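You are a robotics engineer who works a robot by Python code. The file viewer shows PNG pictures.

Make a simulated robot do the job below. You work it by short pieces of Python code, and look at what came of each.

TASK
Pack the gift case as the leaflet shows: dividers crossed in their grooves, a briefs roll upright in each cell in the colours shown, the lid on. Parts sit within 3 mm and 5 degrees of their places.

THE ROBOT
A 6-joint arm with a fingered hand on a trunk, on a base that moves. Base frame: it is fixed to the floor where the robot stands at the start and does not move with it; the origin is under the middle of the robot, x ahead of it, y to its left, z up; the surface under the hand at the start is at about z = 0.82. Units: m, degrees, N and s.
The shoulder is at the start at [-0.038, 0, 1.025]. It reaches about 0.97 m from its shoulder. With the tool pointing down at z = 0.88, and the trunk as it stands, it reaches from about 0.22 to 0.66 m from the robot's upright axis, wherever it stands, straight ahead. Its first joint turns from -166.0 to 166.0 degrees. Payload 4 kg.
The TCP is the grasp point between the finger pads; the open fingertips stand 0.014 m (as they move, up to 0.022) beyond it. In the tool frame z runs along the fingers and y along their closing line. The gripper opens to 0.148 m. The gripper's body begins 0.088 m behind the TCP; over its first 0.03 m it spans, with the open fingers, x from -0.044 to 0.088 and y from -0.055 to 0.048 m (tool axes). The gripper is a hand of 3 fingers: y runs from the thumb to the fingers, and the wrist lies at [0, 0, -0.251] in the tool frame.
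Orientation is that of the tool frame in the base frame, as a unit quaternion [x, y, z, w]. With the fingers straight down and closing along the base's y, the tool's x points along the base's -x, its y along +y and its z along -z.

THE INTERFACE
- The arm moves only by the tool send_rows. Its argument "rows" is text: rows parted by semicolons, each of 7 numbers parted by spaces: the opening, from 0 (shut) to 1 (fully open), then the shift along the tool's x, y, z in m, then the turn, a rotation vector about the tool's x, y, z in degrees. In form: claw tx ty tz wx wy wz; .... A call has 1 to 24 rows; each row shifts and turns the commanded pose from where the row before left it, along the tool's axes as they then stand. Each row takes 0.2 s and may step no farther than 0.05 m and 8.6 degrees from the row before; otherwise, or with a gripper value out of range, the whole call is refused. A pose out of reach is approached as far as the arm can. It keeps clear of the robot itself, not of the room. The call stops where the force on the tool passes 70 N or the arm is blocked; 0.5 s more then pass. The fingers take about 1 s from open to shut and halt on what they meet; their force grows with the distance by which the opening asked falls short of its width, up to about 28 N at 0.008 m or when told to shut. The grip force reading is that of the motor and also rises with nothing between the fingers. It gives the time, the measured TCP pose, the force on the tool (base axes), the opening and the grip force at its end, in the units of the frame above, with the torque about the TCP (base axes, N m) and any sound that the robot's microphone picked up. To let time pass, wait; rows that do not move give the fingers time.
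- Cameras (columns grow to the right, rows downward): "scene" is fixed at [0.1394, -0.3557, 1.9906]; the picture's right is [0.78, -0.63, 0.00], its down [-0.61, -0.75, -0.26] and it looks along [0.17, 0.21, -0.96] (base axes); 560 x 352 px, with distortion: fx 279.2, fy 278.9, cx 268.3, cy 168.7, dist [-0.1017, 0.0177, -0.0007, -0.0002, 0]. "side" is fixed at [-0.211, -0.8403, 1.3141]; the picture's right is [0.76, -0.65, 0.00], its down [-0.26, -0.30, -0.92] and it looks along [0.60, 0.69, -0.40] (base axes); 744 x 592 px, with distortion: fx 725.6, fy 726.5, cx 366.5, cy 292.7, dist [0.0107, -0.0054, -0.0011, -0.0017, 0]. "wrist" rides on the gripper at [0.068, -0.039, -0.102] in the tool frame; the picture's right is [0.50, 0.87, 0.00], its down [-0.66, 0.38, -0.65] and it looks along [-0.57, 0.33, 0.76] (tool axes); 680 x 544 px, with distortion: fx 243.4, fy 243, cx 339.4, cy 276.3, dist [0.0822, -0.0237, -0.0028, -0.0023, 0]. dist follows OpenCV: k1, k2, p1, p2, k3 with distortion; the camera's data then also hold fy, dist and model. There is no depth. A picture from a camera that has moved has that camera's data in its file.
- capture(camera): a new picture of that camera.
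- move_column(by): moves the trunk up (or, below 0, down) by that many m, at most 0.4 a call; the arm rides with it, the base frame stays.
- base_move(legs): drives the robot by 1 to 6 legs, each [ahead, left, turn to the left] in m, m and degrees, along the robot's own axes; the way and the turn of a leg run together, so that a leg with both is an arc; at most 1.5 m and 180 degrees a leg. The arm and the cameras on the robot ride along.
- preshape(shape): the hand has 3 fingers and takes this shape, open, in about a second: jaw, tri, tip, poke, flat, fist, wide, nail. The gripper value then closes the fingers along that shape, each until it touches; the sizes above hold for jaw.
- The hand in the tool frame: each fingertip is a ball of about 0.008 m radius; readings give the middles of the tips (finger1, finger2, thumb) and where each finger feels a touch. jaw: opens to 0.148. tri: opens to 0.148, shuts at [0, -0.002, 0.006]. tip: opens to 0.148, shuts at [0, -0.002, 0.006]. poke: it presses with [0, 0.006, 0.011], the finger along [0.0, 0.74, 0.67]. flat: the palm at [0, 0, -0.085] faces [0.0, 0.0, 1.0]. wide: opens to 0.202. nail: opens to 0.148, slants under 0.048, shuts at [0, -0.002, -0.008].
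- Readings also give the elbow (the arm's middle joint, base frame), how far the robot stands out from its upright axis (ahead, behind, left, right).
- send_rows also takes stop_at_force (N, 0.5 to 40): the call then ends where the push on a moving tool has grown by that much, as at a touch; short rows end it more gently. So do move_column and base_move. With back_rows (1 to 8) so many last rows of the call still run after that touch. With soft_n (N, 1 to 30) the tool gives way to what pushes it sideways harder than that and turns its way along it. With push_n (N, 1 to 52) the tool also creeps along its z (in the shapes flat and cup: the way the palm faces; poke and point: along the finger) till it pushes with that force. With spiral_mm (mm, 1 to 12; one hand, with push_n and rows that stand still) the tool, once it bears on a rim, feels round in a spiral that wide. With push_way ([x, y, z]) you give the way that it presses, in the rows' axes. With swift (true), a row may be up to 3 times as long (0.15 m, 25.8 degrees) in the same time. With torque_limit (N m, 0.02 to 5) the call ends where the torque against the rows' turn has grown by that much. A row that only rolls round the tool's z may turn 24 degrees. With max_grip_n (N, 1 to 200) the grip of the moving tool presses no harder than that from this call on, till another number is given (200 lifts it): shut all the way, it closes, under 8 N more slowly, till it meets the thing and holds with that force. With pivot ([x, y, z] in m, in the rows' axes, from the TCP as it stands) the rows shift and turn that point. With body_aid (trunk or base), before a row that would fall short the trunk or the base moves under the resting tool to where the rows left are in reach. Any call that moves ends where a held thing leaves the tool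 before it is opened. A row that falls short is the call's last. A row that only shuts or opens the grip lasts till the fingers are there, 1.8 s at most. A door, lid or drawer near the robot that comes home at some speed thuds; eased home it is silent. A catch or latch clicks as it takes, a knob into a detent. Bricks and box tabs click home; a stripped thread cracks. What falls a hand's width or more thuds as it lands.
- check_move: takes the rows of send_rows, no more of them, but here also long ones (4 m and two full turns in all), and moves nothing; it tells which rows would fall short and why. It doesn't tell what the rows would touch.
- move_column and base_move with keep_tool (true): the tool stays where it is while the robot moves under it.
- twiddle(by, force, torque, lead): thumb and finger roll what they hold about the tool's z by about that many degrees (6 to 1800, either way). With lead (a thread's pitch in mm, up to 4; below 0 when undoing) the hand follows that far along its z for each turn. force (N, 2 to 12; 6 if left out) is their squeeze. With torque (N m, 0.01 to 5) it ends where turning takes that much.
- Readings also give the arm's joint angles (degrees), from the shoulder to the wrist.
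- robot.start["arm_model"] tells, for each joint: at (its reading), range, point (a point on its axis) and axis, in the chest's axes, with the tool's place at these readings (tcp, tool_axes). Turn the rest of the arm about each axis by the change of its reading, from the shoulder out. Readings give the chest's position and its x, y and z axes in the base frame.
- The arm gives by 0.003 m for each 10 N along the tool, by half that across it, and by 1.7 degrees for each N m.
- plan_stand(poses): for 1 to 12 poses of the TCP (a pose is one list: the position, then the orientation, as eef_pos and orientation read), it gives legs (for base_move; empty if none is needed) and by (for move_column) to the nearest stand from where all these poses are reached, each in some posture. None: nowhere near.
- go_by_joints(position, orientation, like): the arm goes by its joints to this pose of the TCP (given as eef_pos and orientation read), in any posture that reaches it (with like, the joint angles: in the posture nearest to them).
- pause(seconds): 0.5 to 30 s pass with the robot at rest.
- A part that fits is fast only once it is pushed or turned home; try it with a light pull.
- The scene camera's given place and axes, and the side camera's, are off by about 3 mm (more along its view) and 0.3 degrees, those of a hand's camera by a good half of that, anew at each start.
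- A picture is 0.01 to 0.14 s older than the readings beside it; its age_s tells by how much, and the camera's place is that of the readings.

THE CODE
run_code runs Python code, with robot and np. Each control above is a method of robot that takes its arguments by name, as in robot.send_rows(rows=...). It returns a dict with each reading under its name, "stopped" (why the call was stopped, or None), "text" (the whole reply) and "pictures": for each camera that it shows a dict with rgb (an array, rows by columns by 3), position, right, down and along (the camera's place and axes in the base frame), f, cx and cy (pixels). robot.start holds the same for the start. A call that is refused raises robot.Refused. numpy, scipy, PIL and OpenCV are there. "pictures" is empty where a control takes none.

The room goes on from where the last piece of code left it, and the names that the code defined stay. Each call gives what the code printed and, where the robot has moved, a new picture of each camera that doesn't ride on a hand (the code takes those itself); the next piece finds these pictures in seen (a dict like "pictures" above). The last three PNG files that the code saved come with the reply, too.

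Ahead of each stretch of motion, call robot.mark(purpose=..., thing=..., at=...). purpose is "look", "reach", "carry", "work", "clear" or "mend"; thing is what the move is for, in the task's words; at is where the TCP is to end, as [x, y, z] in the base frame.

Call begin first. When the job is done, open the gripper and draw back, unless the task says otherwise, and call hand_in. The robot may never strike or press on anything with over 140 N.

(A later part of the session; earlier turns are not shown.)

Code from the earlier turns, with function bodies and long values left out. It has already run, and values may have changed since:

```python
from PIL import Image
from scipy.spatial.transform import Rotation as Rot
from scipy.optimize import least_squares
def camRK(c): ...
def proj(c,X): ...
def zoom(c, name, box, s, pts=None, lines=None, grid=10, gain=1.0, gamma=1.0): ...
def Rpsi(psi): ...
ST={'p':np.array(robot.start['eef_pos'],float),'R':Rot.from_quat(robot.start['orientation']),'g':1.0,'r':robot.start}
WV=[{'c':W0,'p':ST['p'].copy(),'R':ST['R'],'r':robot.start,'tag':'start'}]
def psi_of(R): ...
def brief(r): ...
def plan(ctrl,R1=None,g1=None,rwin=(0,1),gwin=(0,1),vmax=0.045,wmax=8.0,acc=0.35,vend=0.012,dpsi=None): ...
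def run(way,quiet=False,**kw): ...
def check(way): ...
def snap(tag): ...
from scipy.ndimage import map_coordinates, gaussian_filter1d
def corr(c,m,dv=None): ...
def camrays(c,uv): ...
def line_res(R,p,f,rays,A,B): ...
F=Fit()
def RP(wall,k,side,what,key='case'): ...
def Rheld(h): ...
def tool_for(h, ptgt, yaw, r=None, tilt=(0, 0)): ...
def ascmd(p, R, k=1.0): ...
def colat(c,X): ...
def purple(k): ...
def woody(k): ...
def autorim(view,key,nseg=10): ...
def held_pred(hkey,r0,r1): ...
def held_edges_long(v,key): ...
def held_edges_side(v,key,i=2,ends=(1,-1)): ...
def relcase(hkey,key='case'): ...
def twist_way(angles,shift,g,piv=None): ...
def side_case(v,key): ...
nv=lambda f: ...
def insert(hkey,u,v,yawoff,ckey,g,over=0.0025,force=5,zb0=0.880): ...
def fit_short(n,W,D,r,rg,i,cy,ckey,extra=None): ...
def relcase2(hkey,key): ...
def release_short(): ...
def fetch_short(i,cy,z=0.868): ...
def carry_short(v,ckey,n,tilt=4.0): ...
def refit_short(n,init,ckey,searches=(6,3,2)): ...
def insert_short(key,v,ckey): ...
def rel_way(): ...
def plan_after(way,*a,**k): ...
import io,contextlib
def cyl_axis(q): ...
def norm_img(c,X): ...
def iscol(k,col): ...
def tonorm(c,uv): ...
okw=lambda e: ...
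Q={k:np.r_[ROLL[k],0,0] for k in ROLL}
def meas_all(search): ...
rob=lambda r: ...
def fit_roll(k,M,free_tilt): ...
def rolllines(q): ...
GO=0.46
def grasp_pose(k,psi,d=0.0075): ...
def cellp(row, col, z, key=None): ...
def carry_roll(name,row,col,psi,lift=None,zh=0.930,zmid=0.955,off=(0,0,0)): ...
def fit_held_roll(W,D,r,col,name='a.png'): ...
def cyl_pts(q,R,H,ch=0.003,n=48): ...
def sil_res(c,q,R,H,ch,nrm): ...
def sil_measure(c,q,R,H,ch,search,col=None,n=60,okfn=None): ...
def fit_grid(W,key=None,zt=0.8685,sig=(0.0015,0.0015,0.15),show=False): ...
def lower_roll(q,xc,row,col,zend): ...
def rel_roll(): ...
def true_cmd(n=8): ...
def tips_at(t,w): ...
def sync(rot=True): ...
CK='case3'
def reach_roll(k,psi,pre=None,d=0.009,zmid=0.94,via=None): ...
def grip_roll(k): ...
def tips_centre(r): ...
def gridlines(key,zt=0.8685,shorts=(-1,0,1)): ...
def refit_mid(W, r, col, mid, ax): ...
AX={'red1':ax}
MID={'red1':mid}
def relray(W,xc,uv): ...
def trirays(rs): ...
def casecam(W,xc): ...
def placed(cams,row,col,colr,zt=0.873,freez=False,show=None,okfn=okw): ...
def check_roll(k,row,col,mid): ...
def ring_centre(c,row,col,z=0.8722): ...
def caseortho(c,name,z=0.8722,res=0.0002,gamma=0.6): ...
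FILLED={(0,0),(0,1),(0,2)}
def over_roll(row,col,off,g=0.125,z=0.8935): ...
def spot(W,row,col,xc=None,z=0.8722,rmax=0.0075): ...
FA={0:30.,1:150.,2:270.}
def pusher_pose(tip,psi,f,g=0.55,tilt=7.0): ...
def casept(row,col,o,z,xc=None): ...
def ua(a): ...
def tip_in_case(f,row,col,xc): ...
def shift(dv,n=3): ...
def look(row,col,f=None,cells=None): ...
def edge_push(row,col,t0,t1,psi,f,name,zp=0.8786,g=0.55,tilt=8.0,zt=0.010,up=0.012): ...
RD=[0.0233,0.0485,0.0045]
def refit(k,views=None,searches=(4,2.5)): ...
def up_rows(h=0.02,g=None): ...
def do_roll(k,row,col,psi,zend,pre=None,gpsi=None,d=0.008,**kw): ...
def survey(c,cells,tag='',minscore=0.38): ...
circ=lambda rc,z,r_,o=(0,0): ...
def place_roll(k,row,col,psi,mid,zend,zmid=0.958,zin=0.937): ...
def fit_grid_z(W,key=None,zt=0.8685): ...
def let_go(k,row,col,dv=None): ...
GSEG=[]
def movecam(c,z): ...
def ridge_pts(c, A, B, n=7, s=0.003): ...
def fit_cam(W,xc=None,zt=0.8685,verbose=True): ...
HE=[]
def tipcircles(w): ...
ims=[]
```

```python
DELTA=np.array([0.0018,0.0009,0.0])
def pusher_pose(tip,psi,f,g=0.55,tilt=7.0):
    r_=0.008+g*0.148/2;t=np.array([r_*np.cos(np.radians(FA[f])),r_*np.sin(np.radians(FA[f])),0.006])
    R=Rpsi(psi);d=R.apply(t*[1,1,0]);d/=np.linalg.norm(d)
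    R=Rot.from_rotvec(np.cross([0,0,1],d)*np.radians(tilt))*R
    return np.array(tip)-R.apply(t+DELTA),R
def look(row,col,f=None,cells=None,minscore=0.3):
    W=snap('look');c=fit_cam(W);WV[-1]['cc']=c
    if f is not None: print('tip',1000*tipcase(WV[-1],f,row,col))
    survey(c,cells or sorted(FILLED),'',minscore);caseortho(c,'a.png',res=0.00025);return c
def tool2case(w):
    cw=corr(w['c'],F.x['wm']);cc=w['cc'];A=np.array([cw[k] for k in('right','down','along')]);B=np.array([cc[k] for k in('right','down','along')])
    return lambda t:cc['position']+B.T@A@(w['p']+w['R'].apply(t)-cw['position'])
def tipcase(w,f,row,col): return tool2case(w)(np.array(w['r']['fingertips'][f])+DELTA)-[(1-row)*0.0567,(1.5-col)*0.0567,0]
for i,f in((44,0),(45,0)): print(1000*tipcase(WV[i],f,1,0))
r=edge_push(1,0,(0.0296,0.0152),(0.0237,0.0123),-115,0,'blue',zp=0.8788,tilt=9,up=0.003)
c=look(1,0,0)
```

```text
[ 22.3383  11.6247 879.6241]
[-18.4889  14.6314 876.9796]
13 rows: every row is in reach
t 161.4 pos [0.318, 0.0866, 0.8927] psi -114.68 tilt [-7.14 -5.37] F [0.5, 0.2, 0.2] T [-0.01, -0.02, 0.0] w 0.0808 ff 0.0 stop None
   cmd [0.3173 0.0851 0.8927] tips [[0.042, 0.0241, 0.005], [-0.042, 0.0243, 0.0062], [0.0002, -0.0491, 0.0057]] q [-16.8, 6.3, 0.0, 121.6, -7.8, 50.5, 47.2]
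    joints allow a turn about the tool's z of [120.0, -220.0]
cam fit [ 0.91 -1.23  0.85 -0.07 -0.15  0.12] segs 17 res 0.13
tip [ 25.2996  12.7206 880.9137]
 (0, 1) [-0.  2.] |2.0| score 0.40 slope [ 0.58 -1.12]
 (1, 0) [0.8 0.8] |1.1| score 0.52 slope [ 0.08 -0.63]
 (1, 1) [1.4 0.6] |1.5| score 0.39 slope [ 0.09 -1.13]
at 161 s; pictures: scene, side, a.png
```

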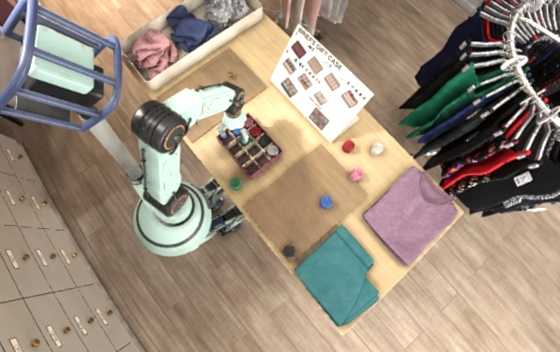

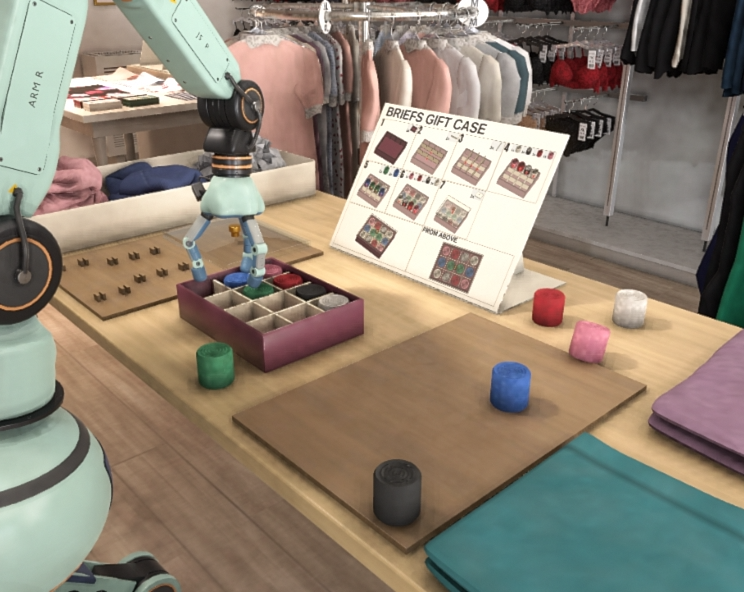

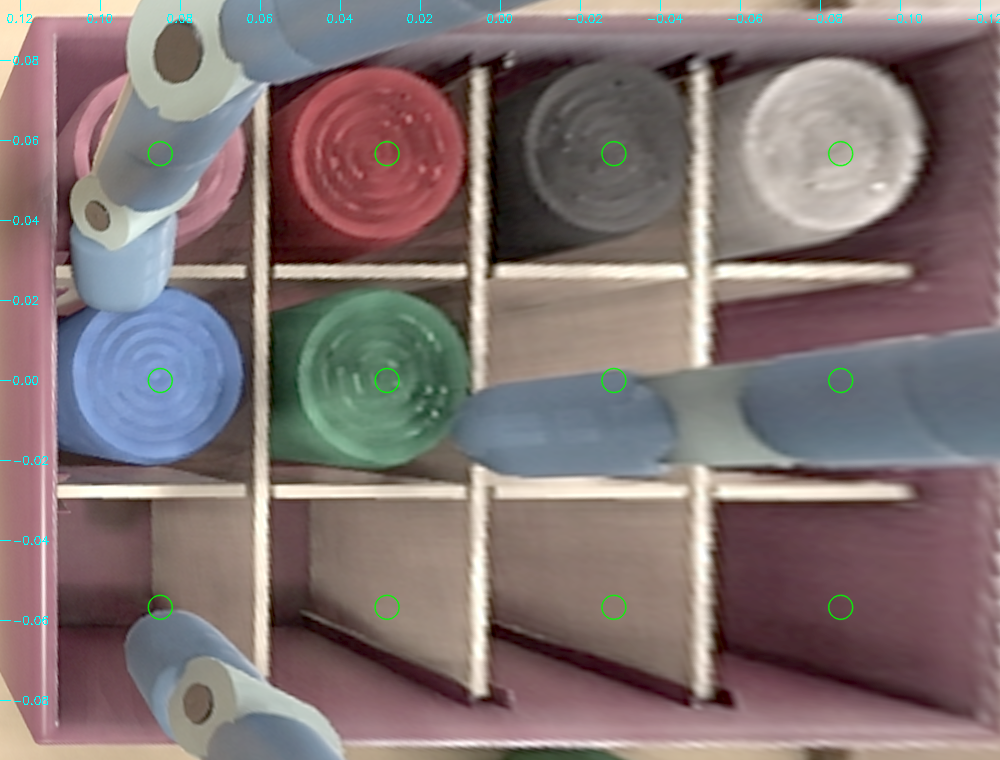

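```python
print(ST['r']['text'])
print(robot.start['arm_model'])
def PZ(p,psi,R=None): return list(p)+list((R or Rpsi(psi)).as_quat())
gW=grasp_pose('white2',-120,0.005);gR=grasp_pose('red2',-120,0.005);gP=grasp_pose('pink2',-120,0.005)
ps=[PZ(gW[0],0,gW[1]),PZ(gW[0]+[0,0,0.06],0,gW[1]),PZ(gR[0],0,gR[1]),PZ(gP[0],0,gP[1]),PZ(cellp(2,0,0.887),-135),PZ(cellp(2,3,0.887),-165),PZ(cellp(2,2,0.887),-150)]
for extra in([],[PZ([0.48,0.352,0.862],-90),PZ([0.48,0.352,0.92],-90),PZ([0.335,0.016,0.915],-90)]):
    r=robot.plan_stand(poses=ps+extra);print(r['text'])
r=robot.plan_stand(poses=[PZ(Q['green1'][:3],-120),PZ(Q['blue2'][:3],-120),PZ(Q['black2'][:3],-120),PZ(cellp(2,1,0.887),-150)]);print(r['text'])
```

```text
clock: 161.4
eef_pos: [0.318, 0.0866, 0.8927]
orientation: [0.841, 0.536, -0.078, 0.006]
contact_force: [0.5, 0.2, 0.2]
torque: [-0.01, -0.02, 0.0]
width: 0.0808
finger_force: 0.0
shape: jaw
fingertips: [[0.042, 0.0241, 0.005], [-0.042, 0.0243, 0.0062], [0.0002, -0.0491, 0.0057]]
joint angles: [-16.8, 6.3, 0.0, 121.6, -7.8, 50.5, 47.2]
elbow: [0.1043, 0.0247, 1.3747]
joints allow a turn about the tool's z of: [120.0, -220.0]
trunk travel left (down, up): [-0.175, 0.142]
robot x, y, heading: [-0.0005, 0.0031, 0.1]
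stands out: [0.407, 0.313, 0.352, 0.26]
chest position: [-0.0679, -0.0002, 1.0299]
chest axes: [[0.9823, 0.0, -0.1875], [0.0, 1.0, 0.0], [0.1875, 0.0, 0.9823]]
{'at': [-15.08, -1.33, 0.0, 89.46, -2.83, 81.43, -74.75], 'range': [[-164.0, 164.0], [-84.0, 118.0], [0.0, 0.0], [2.0, 147.0], [-164.0, 164.0], [-115.0, 115.0], [-172.0, 172.0]], 'point': [[0.03, 0.0, -0.1675], [0.03, 0.0, 0.0], [0.0275, -0.0007, 0.1123], [0.0583, 0.0076, 0.3752], [0.1638, 0.0361, 0.4168], [0.3906, 0.0972, 0.4245], [0.4037, 0.0972, 0.3557]], 'axis': [[0.0, 0.0, -1.0], [-0.2602, 0.9656, 0.0], [0.0, 0.0, 0.0], [-0.2602, 0.9656, 0.0], [0.965, 0.2601, 0.0327], [-0.2583, 0.9648, -0.0493], [0.1877, 0.0001, -0.9822]], 'slides': [False, False, False, False, False, False, False], 'tcp': [0.4376, 0.0972, 0.1783], 'tool_axes': [[-0.9822, 0.0, -0.1877], [0.0, 1.0, 0.0001], [0.1877, 0.0001, -0.9822]]}
legs: [[0.15, -0.3, 0.0], [0.0, 0.0, 15.0]]
by: -0.1
legs: None
by: None
legs: [[0.0, -0.075, 0.0]]
by: -0.1
at 161 s; pictures: scene, side
```

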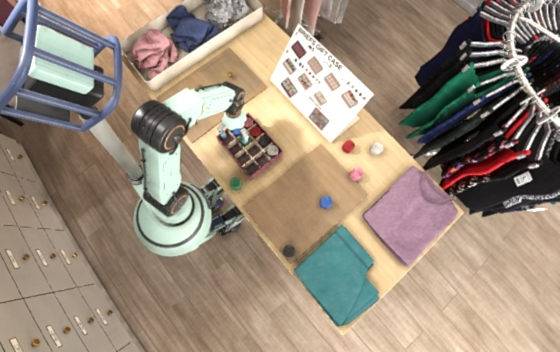

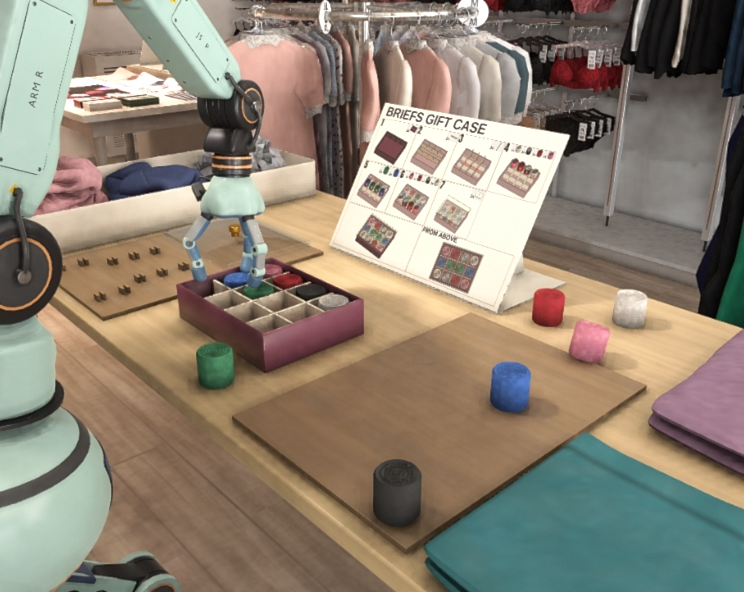

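```python
k='green1';refit(k)
gp,R,a=grasp_pose(k,-90,0.0048);p=ST['p'].copy()
hov=gp+[0,0,0.14]
way=plan_after(up_rows(0.02),[[p[0]-0.01,p[1]-0.01,0.96],[0.22,-0.03,hov[2]],hov],R,GO,rwin=(0.02,0.85),gwin=(0.05,0.6),vmax=0.045,acc=0.3)
ok=check(way)
if ok:
    robot.mark(purpose='reach',thing='green roll',at=list(gp))
    r=run(way)
    r=robot.move_column(by=-0.1);ST['r']=r;print(r['text'])
    ST['p']=np.array(r['eef_pos']);sync()
    W=snap('over '+k);zoom(corr(W,F.x['wm']),'a.png',(140,60,540,400),3,grid=20,gamma=0.8,lines=rolllines(Q[k])+gridlines(CK))
```

```text
green1 [ 0.1864 -0.078   0.8652 -0.1564 -0.1599] {'D0': (49, 0.6), 'S0': (16, 0.7), 'W3': (31, 0.3), 'W4': (47, 0.6), 'W11': (35, 0.2), 'Ws3': (26, 0.5), 'W12': (48, 1.0), 'W16': (30, 0.5), 'V23': (38, 0.5), 'V25': (25, 0.6)}
11 rows: every row is in reach
t 164.1 pos [0.1888, -0.0772, 1.0054] psi -90.16 tilt [ 0.16 -0.  ] F [-0.3, 0.6, -0.4] T [-0.04, 0.01, 0.03] w 0.0678 ff 0.1 stop None
   cmd [ 0.1864 -0.078   1.0059] tips [[0.036, 0.0215, 0.0056], [-0.0358, 0.0213, 0.0061], [0.0001, -0.0416, 0.006]] q [23.4, -28.4, 0.0, 137.5, 4.9, 60.9, -25.2]
    joints allow a turn about the tool's z of [190.0, -140.0]
clock: 165.9
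eef_pos: [0.1867, -0.0783, 0.906]
orientation: [0.709, 0.705, 0.0, 0.001]
contact_force: [-0.5, -0.1, -0.1]
torque: [-0.02, 0.02, 0.01]
width: 0.0678
finger_force: 0.1
shape: jaw
fingertips: [[0.036, 0.0215, 0.0056], [-0.0358, 0.0213, 0.0061], [0.0001, -0.0416, 0.006]]
joint angles: [26.6, -32.6, 0.0, 138.6, 6.5, 62.3, -28.8]
elbow: [-0.0972, 0.0721, 1.2844]
trunk travel left (down, up): [-0.075, 0.242]
robot x, y, heading: [-0.0005, 0.0031, 0.1]
stands out: [0.26, 0.316, 0.352, 0.26]
chest position: [-0.0558, -0.0004, 0.929]
chest axes: [[0.974, 0.0, -0.2264], [0.0, 1.0, 0.0001], [0.2264, -0.0001, 0.974]]
rot off [-0.0382 -0.     -0.    ]
pos off [ 0.5944  0.3214 -0.0647]
at 166 s; pictures: scene, side, a.png
```

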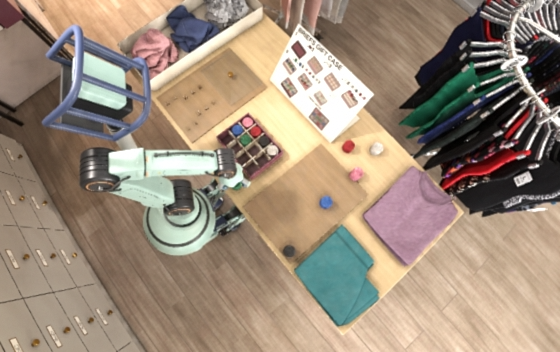

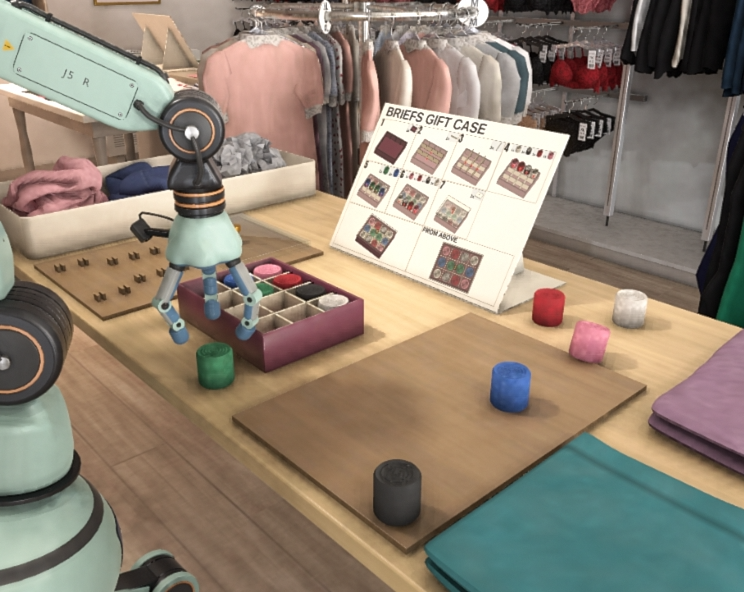

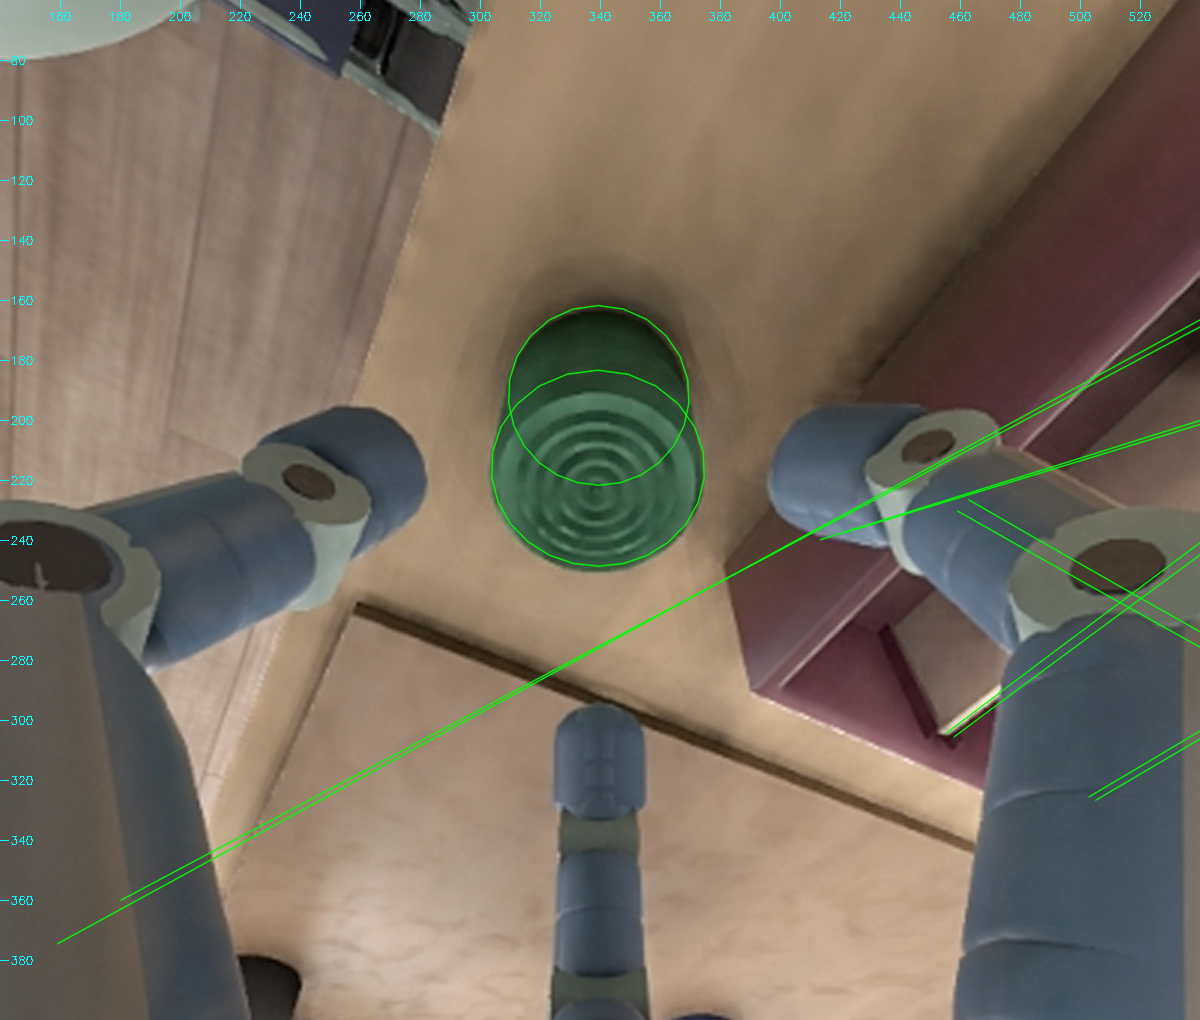

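```python
def grasp_pose(k,psi,d=0.0048):
    q=Q[k];a=cyl_axis(q)
    T=Rot.from_rotvec(np.cross([0,0,1],a)/max(np.linalg.norm(np.cross([0,0,1],a)),1e-9)*np.arccos(a[2])) if np.hypot(*q[3:5])>2 else Rot.identity()
    a=T.apply([0,0,1]);R=T*Rpsi(psi);return q[:3]-a*(d-0.0055)-R.apply(DELTA),R,a
def held_mid(k):
    MID[k],AX[k]=grip_roll(k);tc=tips_centre(ST['r'])[:2]+DELTA[:2];print('tips centre+delta',tc*1000)
    assert np.hypot(*MID[k][:2])<0.006 and np.hypot(*AX[k][:2])<0.07 and MID[k][2]<0.029
    return np.r_[(MID[k][:2]+tc)/2,MID[k][2]]
def check_roll(k,row,col,mid):
    r=ST['r'];W=snap('down '+k);w=WV[-1];w['cc']=c=fit_cam(W);T=tool2case(w);cell=np.array([(1-row)*0.0567,(1.5-col)*0.0567,0])
    e1=T(mid)-cell;tc=np.r_[tips_centre(r)[:2]+DELTA[:2],0.006];e2=T(tc)-cell
    zt=T(mid)[2]+RD[1]/2;o,s=ring_centre(c,row,col,zt)
    print('roll - cell: by mid',e1*1000,'by tips',e2*1000,'by rings',o*1000,'score %.2f'%s,'top z %.4f'%zt)
    survey(c,sorted(FILLED),'down',0.33)
    g=[w for w in WV if w['tag']=='grip '+k][-1]['c']
    a=zoom(g,None,(280,170,400,310),4,grid=20,gamma=0.7);b=zoom(W,None,(280,170,400,310),4,grid=20,gamma=0.7)
    Image.fromarray(np.hstack([a,b])).save('g.png');caseortho(c,'a.png',res=0.00025)
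    return (e1[:2]+e2[:2]+(o if s>0.3 else e2[:2]))/3
gp,R,a=grasp_pose(k,-90);p=ST['p'].copy()
way=plan([[gp[0],gp[1],p[2]-0.015],gp],R,GO,vmax=0.03,acc=0.4);assert check(way)
robot.mark(purpose='reach',thing='green roll',at=list(gp))
r=run(way);assert not r['stopped'] and np.linalg.norm(r['contact_force'])<3
mid=held_mid(k)
r,e=place_roll(k,1,2,-105,mid,0.8850);print(e*1000)
```

```text
4 rows: every row is in reach
t 167.1 pos [0.1851, -0.0804, 0.8666] psi -90.16 tilt [ 0.08 -0.08] F [0.9, 0.1, 0.9] T [0.01, 0.01, 0.04] w 0.0678 ff 0.0 stop None
   cmd [ 0.1855 -0.0798  0.8659] tips [[0.036, 0.0215, 0.0056], [-0.0358, 0.0213, 0.0061], [0.0001, -0.0416, 0.006]] q [26.0, -29.2, 0.0, 143.6, 7.0, 53.9, -29.2]
    joints allow a turn about the tool's z of [200.0, -140.0]
t 168.6 pos [0.1851, -0.0804, 0.8667] psi -90.16 tilt [ 0.08 -0.08] F [-1.3, 0.0, -0.6] T [0.01, -0.01, 0.02] w 0.0429 ff 8.2 stop None
   cmd [ 0.1855 -0.0798  0.8659] tips [[0.0237, 0.014, 0.0057], [-0.0247, 0.0137, 0.0064], [0.0003, -0.0293, 0.0062]] q [26.0, -29.3, 0.0, 143.6, 7.0, 53.9, -29.2]
    mean force [0.1, 0.01, 0.24]
    touch [[0.0188, 0.0115, 0.0065], [-0.0201, 0.0121, 0.0063], [-0.0009, -0.0242, 0.0065]]
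    joints allow a turn about the tool's z of [200.0, -140.0]
held roll [ 0.1839 -0.0797  0.8658 -0.8806 -0.0697] in tool [ 0.0007 -0.0013  0.0009] [(56, 0.39), (51, 0.32)]
mid in tool [ 0.0007 -0.0009  0.0251] lean in tool [-0.1531 -0.7992]
tips centre+delta [ 1.3917 -0.0444]
15 rows: every row is in reach
t 172.0 pos [0.3358, -0.0137, 0.8834] psi -104.06 tilt [-0.02 -0.16] F [0.1, -0.2, 0.2] T [-0.03, 0.02, 0.01] w 0.0424 ff 8.3 stop None
   cmd [ 0.3356 -0.0138  0.885 ] tips [[0.0237, 0.014, 0.0057], [-0.0247, 0.0137, 0.0064], [0.0003, -0.0293, 0.0062]] q [2.4, -10.7, 0.0, 121.1, 0.5, 56.6, 11.5]
    touch [[0.0188, 0.0105, 0.0064], [-0.0202, 0.0121, 0.0058], [-0.0004, -0.0248, 0.0059]]
    joints allow a turn about the tool's z of [160.0, -180.0]
cam fit [ 1.21 -0.26  0.82  0.04  0.06  0.17] segs 10 res 0.23
roll - cell: by mid [  1.6505  -0.1672 859.016 ] by tips [  2.1807   0.0822 878.1473] by rings [ 0.5 -2.6] score 0.31 top z 0.8833
down (0, 1) [-0.5  1.7] |1.8| score 0.41 slope [ 0.66 -0.15]
down (0, 3) [2.3 1.8] |2.9| score 0.35 slope [ 0.69 -1.15]
down (1, 1) [0.5 0.7] |0.9| score 0.46 slope [ 0.18 -0.16]
[ 1.4437 -0.895 ]
at 172 s; pictures: scene, side, g.png, a.png
```

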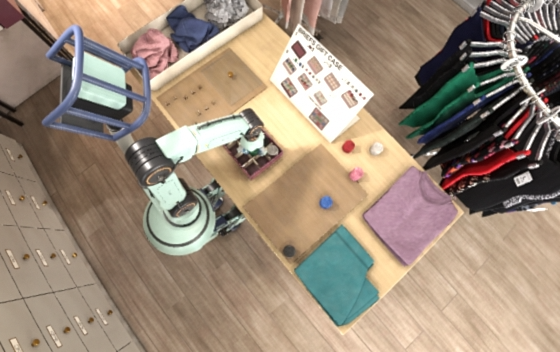

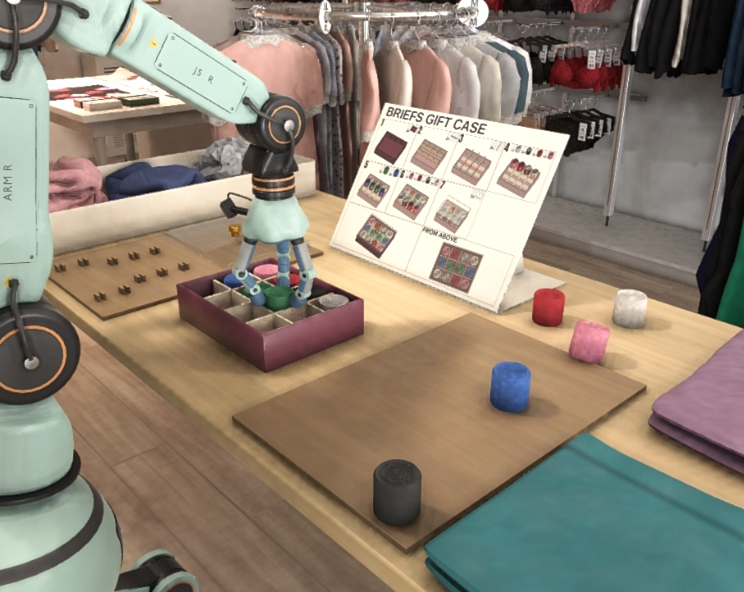

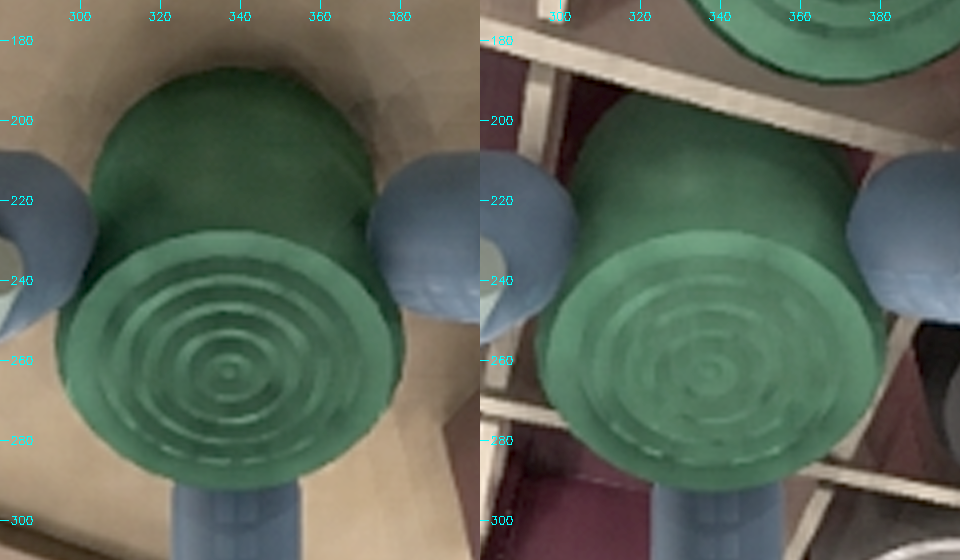

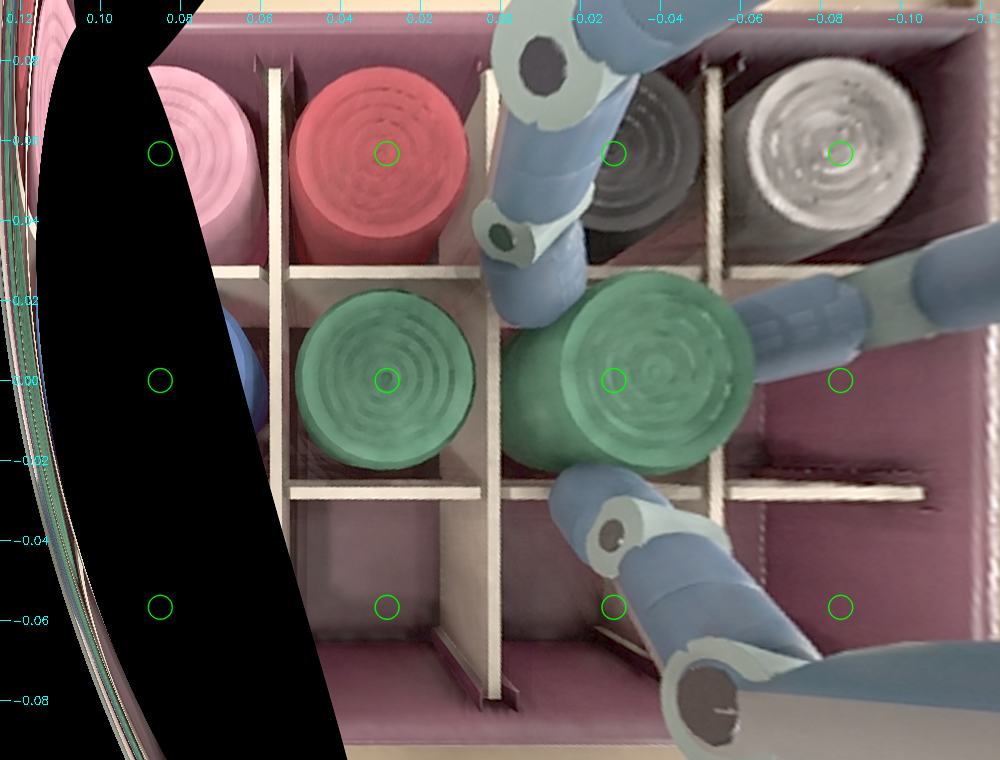

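```python
def let_go(k,row,col,dv=None):
    robot.mark(purpose='clear',thing=k[:-1]+' roll',at=list(ST['p']+[0,0,0.016]))
    p=ST['p'].copy();R=ST['R'];way=[]
    if dv is not None:
        p=p+np.array(dv);way=[(p,R,0.0),(p,R,0.0)]
    r=run(way+[(p+[0,0,0.0003],R,0.39),(p+[0,0,0.005],R,0.44),(p+[0,0,0.016],R,0.5)],quiet=True)
    FILLED.add((row,col))
    W=snap('free '+k);WV[-1]['cc']=c=fit_cam(W)
    caseortho(c,'a.png',res=0.00025);return survey(c,sorted(FILLED),'free',0.3)
let_go(k,1,2);brief(ST['r'])
```

```text
cam fit [-0.44  0.23  0.91  0.07 -0.03  0.12] segs 13 res 0.21
free (0, 1) [-1.   1.3] |1.6| score 0.41 slope [ 0.58 -0.14]
free (0, 3) [1.6 1.7] |2.3| score 0.36 slope [ 0.6  -1.01]
free (1, 1) [ 0.5 -0. ] |0.5| score 0.34 slope [ 0.16 -0.15]
free (1, 2) [ 3.4 -1.9] |3.9| score 0.40 slope [ 0.18 -0.6 ]
t 173.7 pos [0.3347, -0.0124, 0.9019] psi -104.06 tilt [-0.02 -0.16] F [-0.3, -0.2, 0.3] T [0.0, -0.03, 0.0] w 0.0737 ff 0.0 stop None
   cmd [ 0.3356 -0.0138  0.901 ] tips [[0.0393, 0.0227, 0.0069], [-0.0389, 0.0225, 0.0067], [0.0, -0.0455, 0.0056]] q [2.4, -11.9, 0.0, 119.5, 0.5, 59.3, 11.5]
    joints allow a turn about the tool's z of [160.0, -180.0]
at 174 s; pictures: scene, side, a.png
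```

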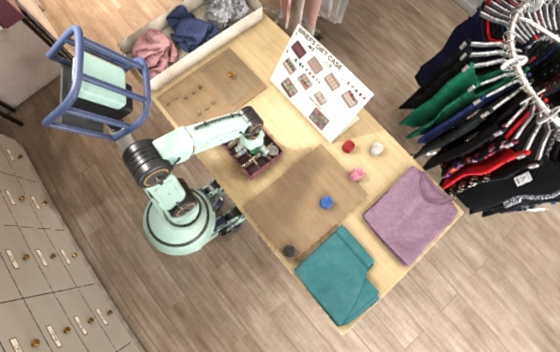

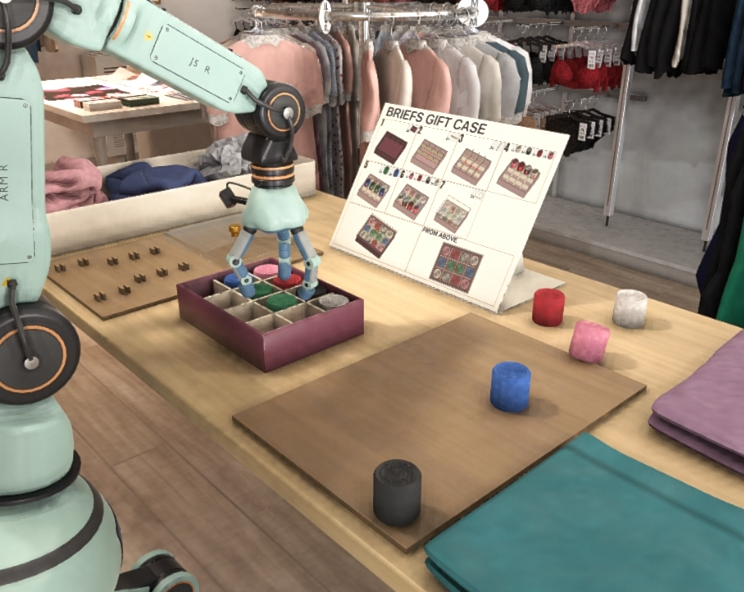

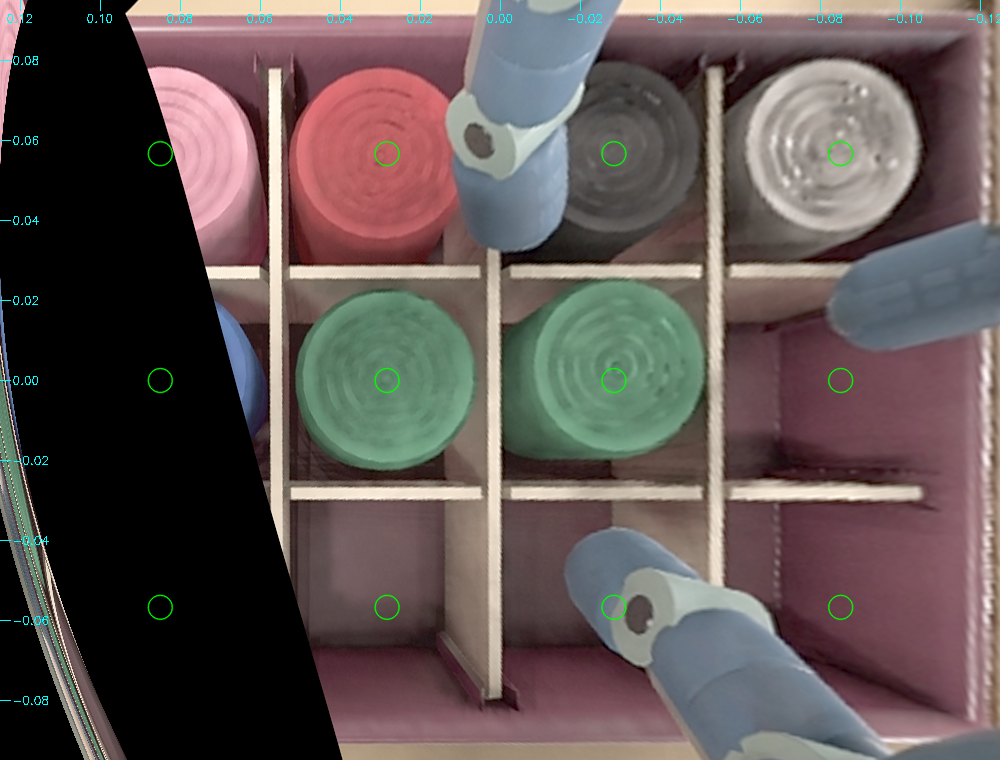

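```python
r=edge_push(1,2,(0.0308,-0.0123),(0.0246,-0.0099),-165,0,'green',zp=0.8788,tilt=9,up=0.003)
c=look(1,2,0)
```

```text
20 rows: every row is in reach
t 177.8 pos [0.3135, -0.009, 0.8933] psi -164.72 tilt [-8.49  2.34] F [0.5, -0.9, 0.2] T [-0.02, 0.01, -0.03] w 0.0805 ff 0.1 stop None
   cmd [ 0.3126 -0.0096  0.8927] tips [[0.0425, 0.0243, 0.006], [-0.0408, 0.0243, 0.0069], [0.0003, -0.0487, 0.0057]] q [3.7, -8.9, 0.0, 118.1, 2.9, 66.4, 69.9]
    touch [[0.0387, 0.0225, 0.0131], None, None]
    joints allow a turn about the tool's z of [100.0, -240.0]
cam fit [ 0.06 -0.22  0.83  0.25 -0.1  -0.03] segs 14 res 0.21
tip [ 25.8657  -9.4419 880.0508]
 (0, 2) [ 1.9 -0.6] |2.0| score 0.43 slope [ 0.08 -0.47]
 (0, 3) [2.4 1.6] |2.9| score 0.36 slope [ 0.08 -0.94]
 (1, 1) [ 1.7 -1.3] |2.1| score 0.57 slope [-0.42  0.02]
 (1, 2) [ 0.4 -1. ] |1.1| score 0.38 slope [-0.43 -0.47]
at 178 s; pictures: scene, side, a.png
```

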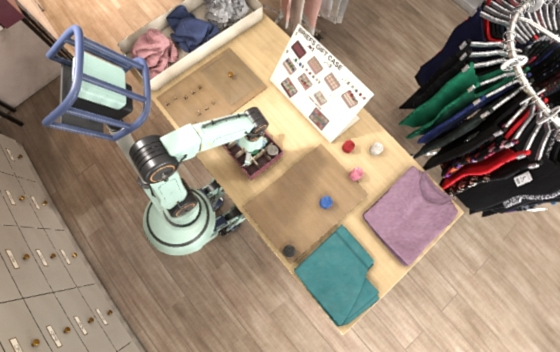

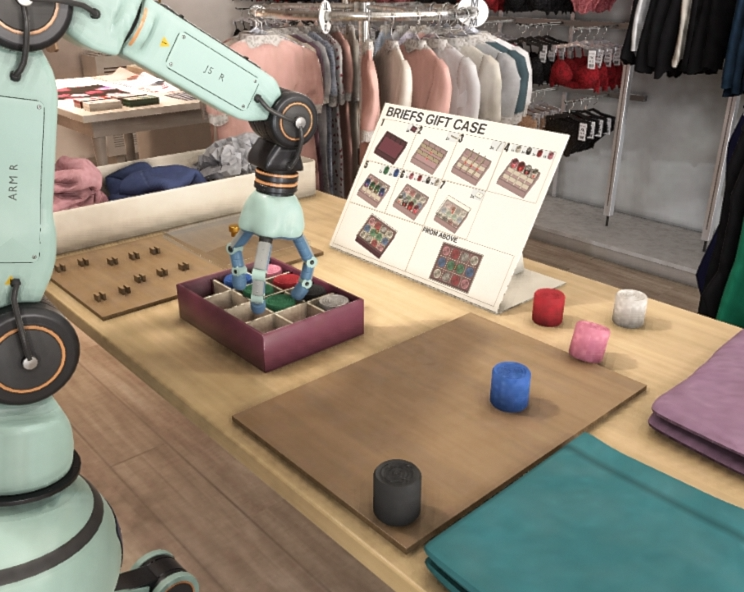

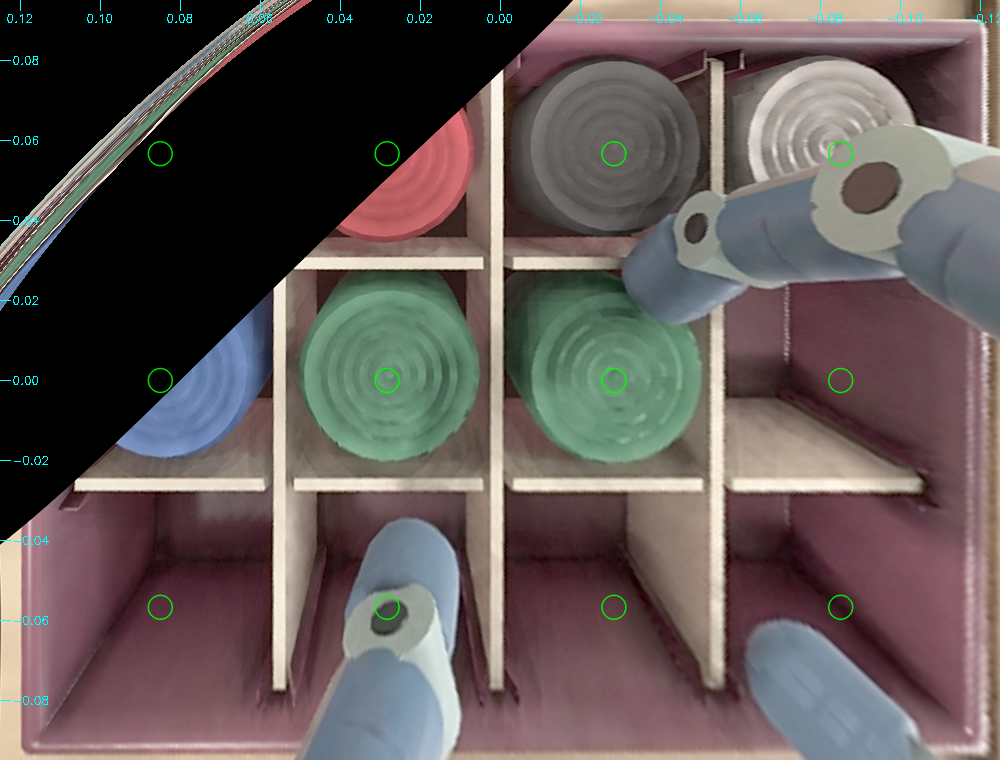

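```python
print([(i,w['tag']) for i,w in enumerate(WV) if i>48])
cases=[('pink1',24,22,25,(0,0)),('red1',27,26,29,(0,1)),('black1',29,28,33,(0,2)),('white1',32,30,33,(0,3)),('blue1',42,41,43,(1,0)),('green2',48,47,49,(1,1)),('green1',52,51,53,(1,2))]
for k_,i,ig,j,rc in cases:
    w=WV[i];T=tool2case(w);cell=np.array([(1-rc[0])*0.0567,(1.5-rc[1])*0.0567,0])
    ax_=T(DELTA+[0,0,0.006])-cell;t=(tips_centre(w['r'])[:2]+tips_centre(WV[ig]['r'])[:2])/2
    off=T(np.r_[t,0.006]+DELTA)-cell-ax_
    fin,s=ring_centre(WV[j]['cc'],*rc)
    print(k_,'psi %.0f'%psi_of(w['R']),'axis',np.round(ax_*1000,1),'off',np.round(off[:2]*1000,1),'tool',np.round(t*1000,1),'final',np.round(fin*1000,1),'%.2f'%s,'kick',np.round((fin-ax_[:2]-off[:2])*1000,1),'radii',np.round(np.hypot(*np.array(w['r']['fingertips'])[:,:2].T)*1000,1))
```

```text
[(49, 'free green2'), (50, 'look'), (51, 'over green1'), (52, 'grip green1'), (53, 'down green1'), (54, 'free green1'), (55, 'look')]
pink1 psi -105 axis [  0.9  -1.3 885. ] off [-1.1  0.7] tool [ 0.3 -1.3] final [-2.  -1.8] 0.36 kick [-1.7 -1.1] radii [29.  28.1 30.7]
red1 psi -90 axis [  0.6   0.6 885.6] off [-0.2  1.2] tool [ 1.2 -0.2] final [-0.4  2.1] 0.61 kick [-0.9  0.3] radii [29.9 27.8 29.1]
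black1 psi -89 axis [  0.6   2.3 883.9] off [ 0.7 -0.1] tool [-0.1  0.7] final [2.5 2. ] 0.47 kick [ 1.3 -0.2] radii [28.6 28.4 27.7]
white1 psi -74 axis [  0.7   3.3 885.4] off [0.4 0.2] tool [0.1 0.4] final [3.  3.3] 0.39 kick [ 1.9 -0.2] radii [30.6 30.6 29.7]
blue1 psi -119 axis [  0.5   0.9 884.2] off [-0.2 -0.6] tool [-0.7  0.1] final [-0.9  3.9] 0.33 kick [-1.2  3.6] radii [27.8 29.1 28.7]
green2 psi -105 axis [ -0.5  -1.3 880.1] off [ 1.4 -0. ] tool [0.3 1.4] final [ 0.7 -0.2] 0.35 kick [-0.2  1.1] radii [29.5 28.4 26.6]
Traceback (most recent call last):
  File "code92", line 4, in <module>
    w=WV[i];T=tool2case(w);cell=np.array([(1-rc[0])*0.0567,(1.5-rc[1])*0.0567,0])
              ~~~~~~~~~^^^
  File "code86", line 12, in tool2case
    cw=corr(w['c'],F.x['wm']);cc=w['cc'];A=np.array([cw[k] for k in('right','down','along')]);B=np.array([cc[k] for k in('right','down','along')])
                                 ~^^^^^^
KeyError: 'cc'
at 178 s; pictures: none, as the robot has not moved
```

```python
def check_roll(k,row,col,mid):
    r=ST['r'];W=snap('down '+k);w=WV[-1];w['cc']=c=fit_cam(W);T=tool2case(w);cell=np.array([(1-row)*0.0567,(1.5-col)*0.0567,0])
    e1=T(mid)-cell;tc=np.r_[tips_centre(r)[:2]+DELTA[:2],0.006];e2=T(tc)-cell
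    zt=T(mid)[2]+RD[1]/2+0.0012;o,s=ring_centre(c,row,col,zt)
    print('roll - cell: by mid',e1*1000,'by tips',e2*1000,'by rings',o*1000,'score %.2f'%s,'top z %.4f'%zt)
    survey(c,sorted(FILLED),'down',0.33)
    g=[w for w in WV if w['tag']=='grip '+k][-1]['c']
    a=zoom(g,None,(280,170,400,310),4,grid=20,gamma=0.7);b=zoom(W,None,(280,170,400,310),4,grid=20,gamma=0.7)
    Image.fromarray(np.hstack([a,b])).save('g.png');caseortho(c,'a.png',res=0.00025)
    return (e1[:2]+e2[:2]+(o if s>0.33 else e2[:2]))/3
k='blue2';refit(k)
reach_roll(k,-175,pre=up_rows(0.022),d=0.0048)
mid=held_mid(k)
r,e=place_roll(k,1,3,-180,mid,0.8870);print(e*1000)
```

```text
blue2 [ 0.4261 -0.3754  0.8739 -0.1174  0.0404] {'D0': (50, 0.5), 'S0': (15, 0.9), 'W3': (17, 0.3), 'W4': (20, 0.5), 'W23': (13, 0.1), 'V26': (43, 0.9), 'V28': (17, 0.2), 'V29': (17, 0.1), 'V30': (23, 0.3), 'V40': (20, 0.5)}
16 rows: every row is in reach
t 181.6 pos [0.4251, -0.3743, 0.8723] psi -174.84 tilt [-0.02  0.34] F [0.2, 0.4, 0.3] T [0.0, 0.01, -0.02] w 0.0685 ff 0.0 stop None
   cmd [ 0.4243 -0.3746  0.8746] tips [[0.0357, 0.0207, 0.0061], [-0.0359, 0.0204, 0.0046], [-0.0003, -0.0421, 0.0058]] q [43.6, 25.8, 0.0, 74.0, 9.7, 71.1, 38.8]
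    joints allow a turn about the tool's z of [130.0, -210.0]
t 183.1 pos [0.4252, -0.3744, 0.8723] psi -174.84 tilt [-0.02  0.34] F [-0.3, 0.2, 0.1] T [0.0, 0.01, 0.0] w 0.0432 ff 7.8 stop None
   cmd [ 0.4243 -0.3746  0.8746] tips [[0.0259, 0.0158, 0.0046], [-0.0257, 0.0153, 0.0057], [0.0002, -0.0275, 0.0068]] q [43.6, 25.8, 0.0, 74.0, 9.6, 71.0, 38.8]
    mean force [0.01, 0.0, 0.1]
    touch [[0.0205, 0.0128, 0.0046], [-0.02, 0.0125, 0.0066], [0.0, -0.0211, 0.0058]]
    joints allow a turn about the tool's z of [130.0, -210.0]
held roll [ 0.4242 -0.3769  0.8735 -3.1476 -3.0065] in tool [-0.0012  0.0024 -0.0012] [(16, 0.92), (55, 0.24)]
mid in tool [0.0002 0.0014 0.023 ] lean in tool [-3.3833  2.3635]
tips centre+delta [2.0337 2.6569]
Traceback (most recent call last):
  File "code93", line 13, in <module>
    mid=held_mid(k)
  File "code89", line 7, in held_mid
    assert np.hypot(*MID[k][:2])<0.006 and np.hypot(*AX[k][:2])<0.07 and MID[k][2]<0.029
           ^^^^^^^^^^^^^^^^^^^^^^^^^^^^^^^^^^^^^^^^^^^^^^^^^^^^^^^^^^^^^^^^^^^^^^^^^^^^^
AssertionError
at 183 s; pictures: scene, side, g.png
```

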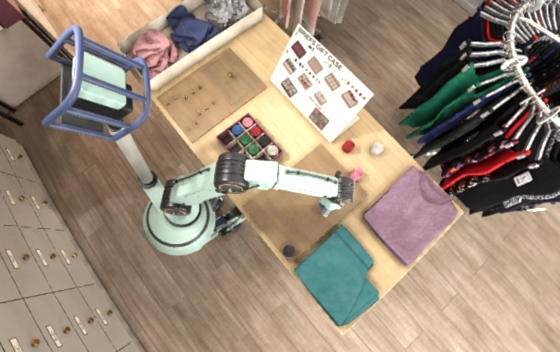

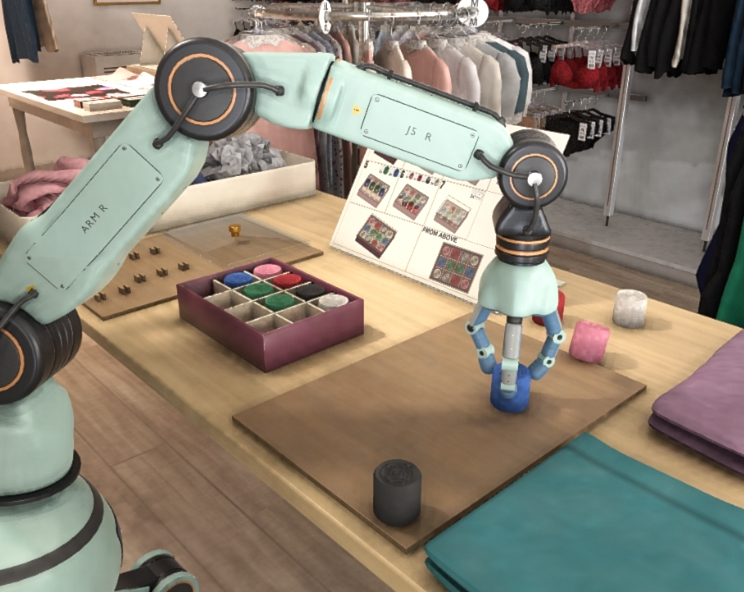

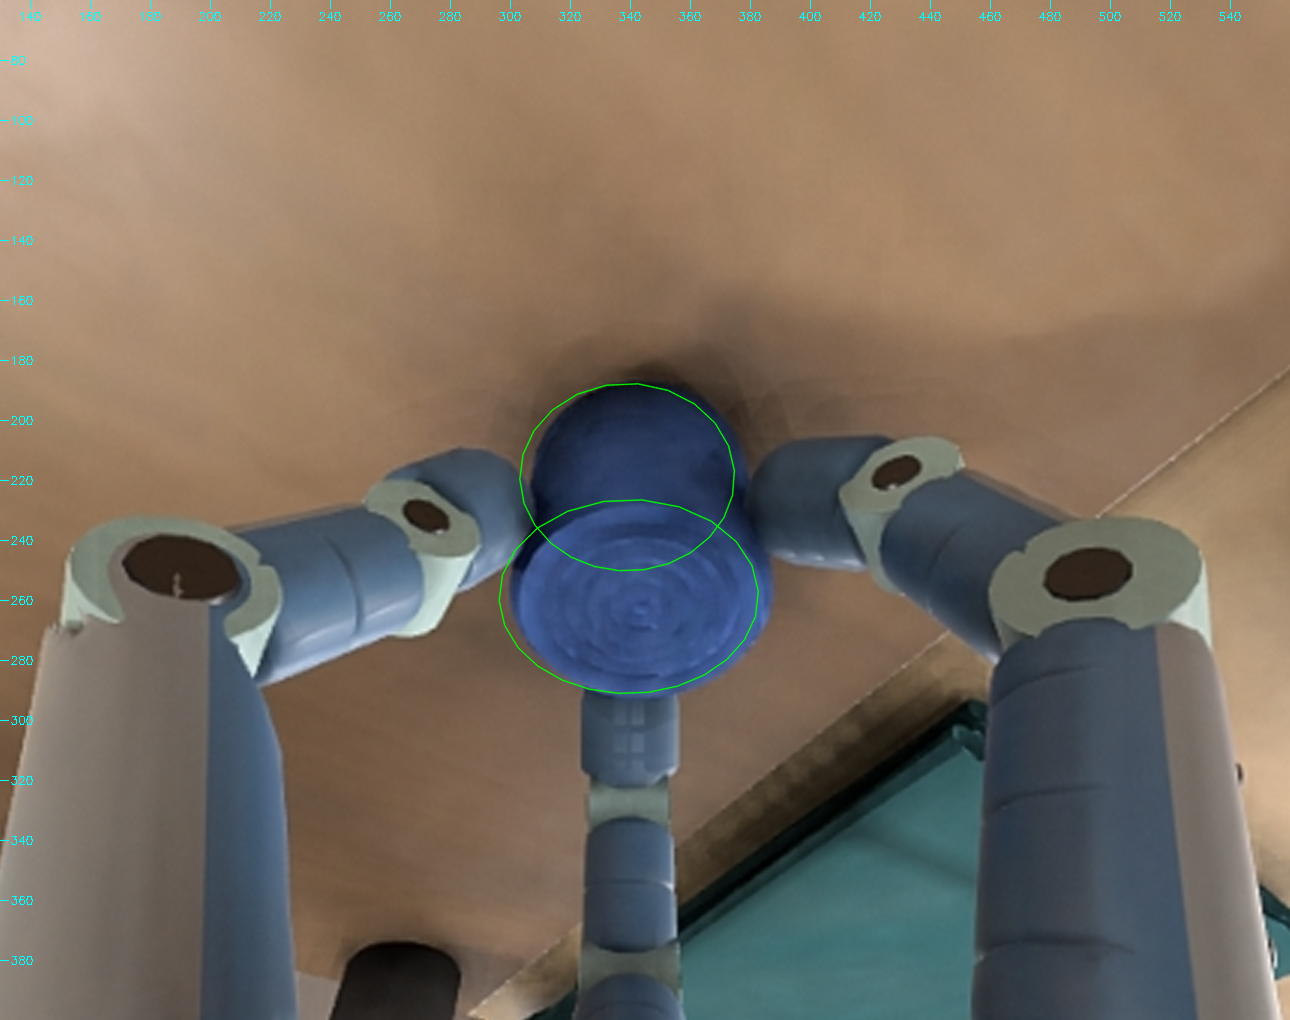

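```python
mid=np.array([0.0021,0.0024,0.0243]);MID[k]=mid
r,e=place_roll(k,1,3,-180,mid,0.8868);print(e*1000)
```

```text
18 rows: every row is in reach
t 187.2 pos [0.3354, -0.0672, 0.8858] psi -179.20 tilt [0. 0.] F [0.0, 0.0, -0.2] T [0.01, 0.02, 0.01] w 0.0411 ff 7.6 stop None
   cmd [ 0.334  -0.067   0.8868] tips [[0.0261, 0.0156, 0.0049], [-0.0243, 0.0154, 0.0047], [0.0003, -0.026, 0.0051]] q [12.5, -9.8, 0.0, 120.0, 3.4, 57.0, 75.3]
    touch [[0.0219, 0.0139, 0.005], [-0.0205, 0.0127, 0.0054], [-0.0004, -0.0212, 0.0063]]
    joints allow a turn about the tool's z of [90.0, -240.0]
cam fit [ 0.15  1.07 -0.39  0.11  0.1  -0.02] segs 9 res 0.10
roll - cell: by mid [  1.5735   0.8585 861.1466] by tips [  2.2585  -0.0709 879.4438] by rings [ 0.7 -1.1] score 0.49 top z 0.8866
down (0, 3) [2.1 1.9] |2.8| score 0.36 slope [-0.08 -0.34]
down (1, 1) [ 1.6 -1.6] |2.3| score 0.57 slope [-0.58  0.61]
down (1, 2) [ 1.1 -0.4] |1.2| score 0.34 slope [-0.58  0.13]
[ 1.5107 -0.1041]
at 187 s; pictures: scene, side, g.png, a.png
```

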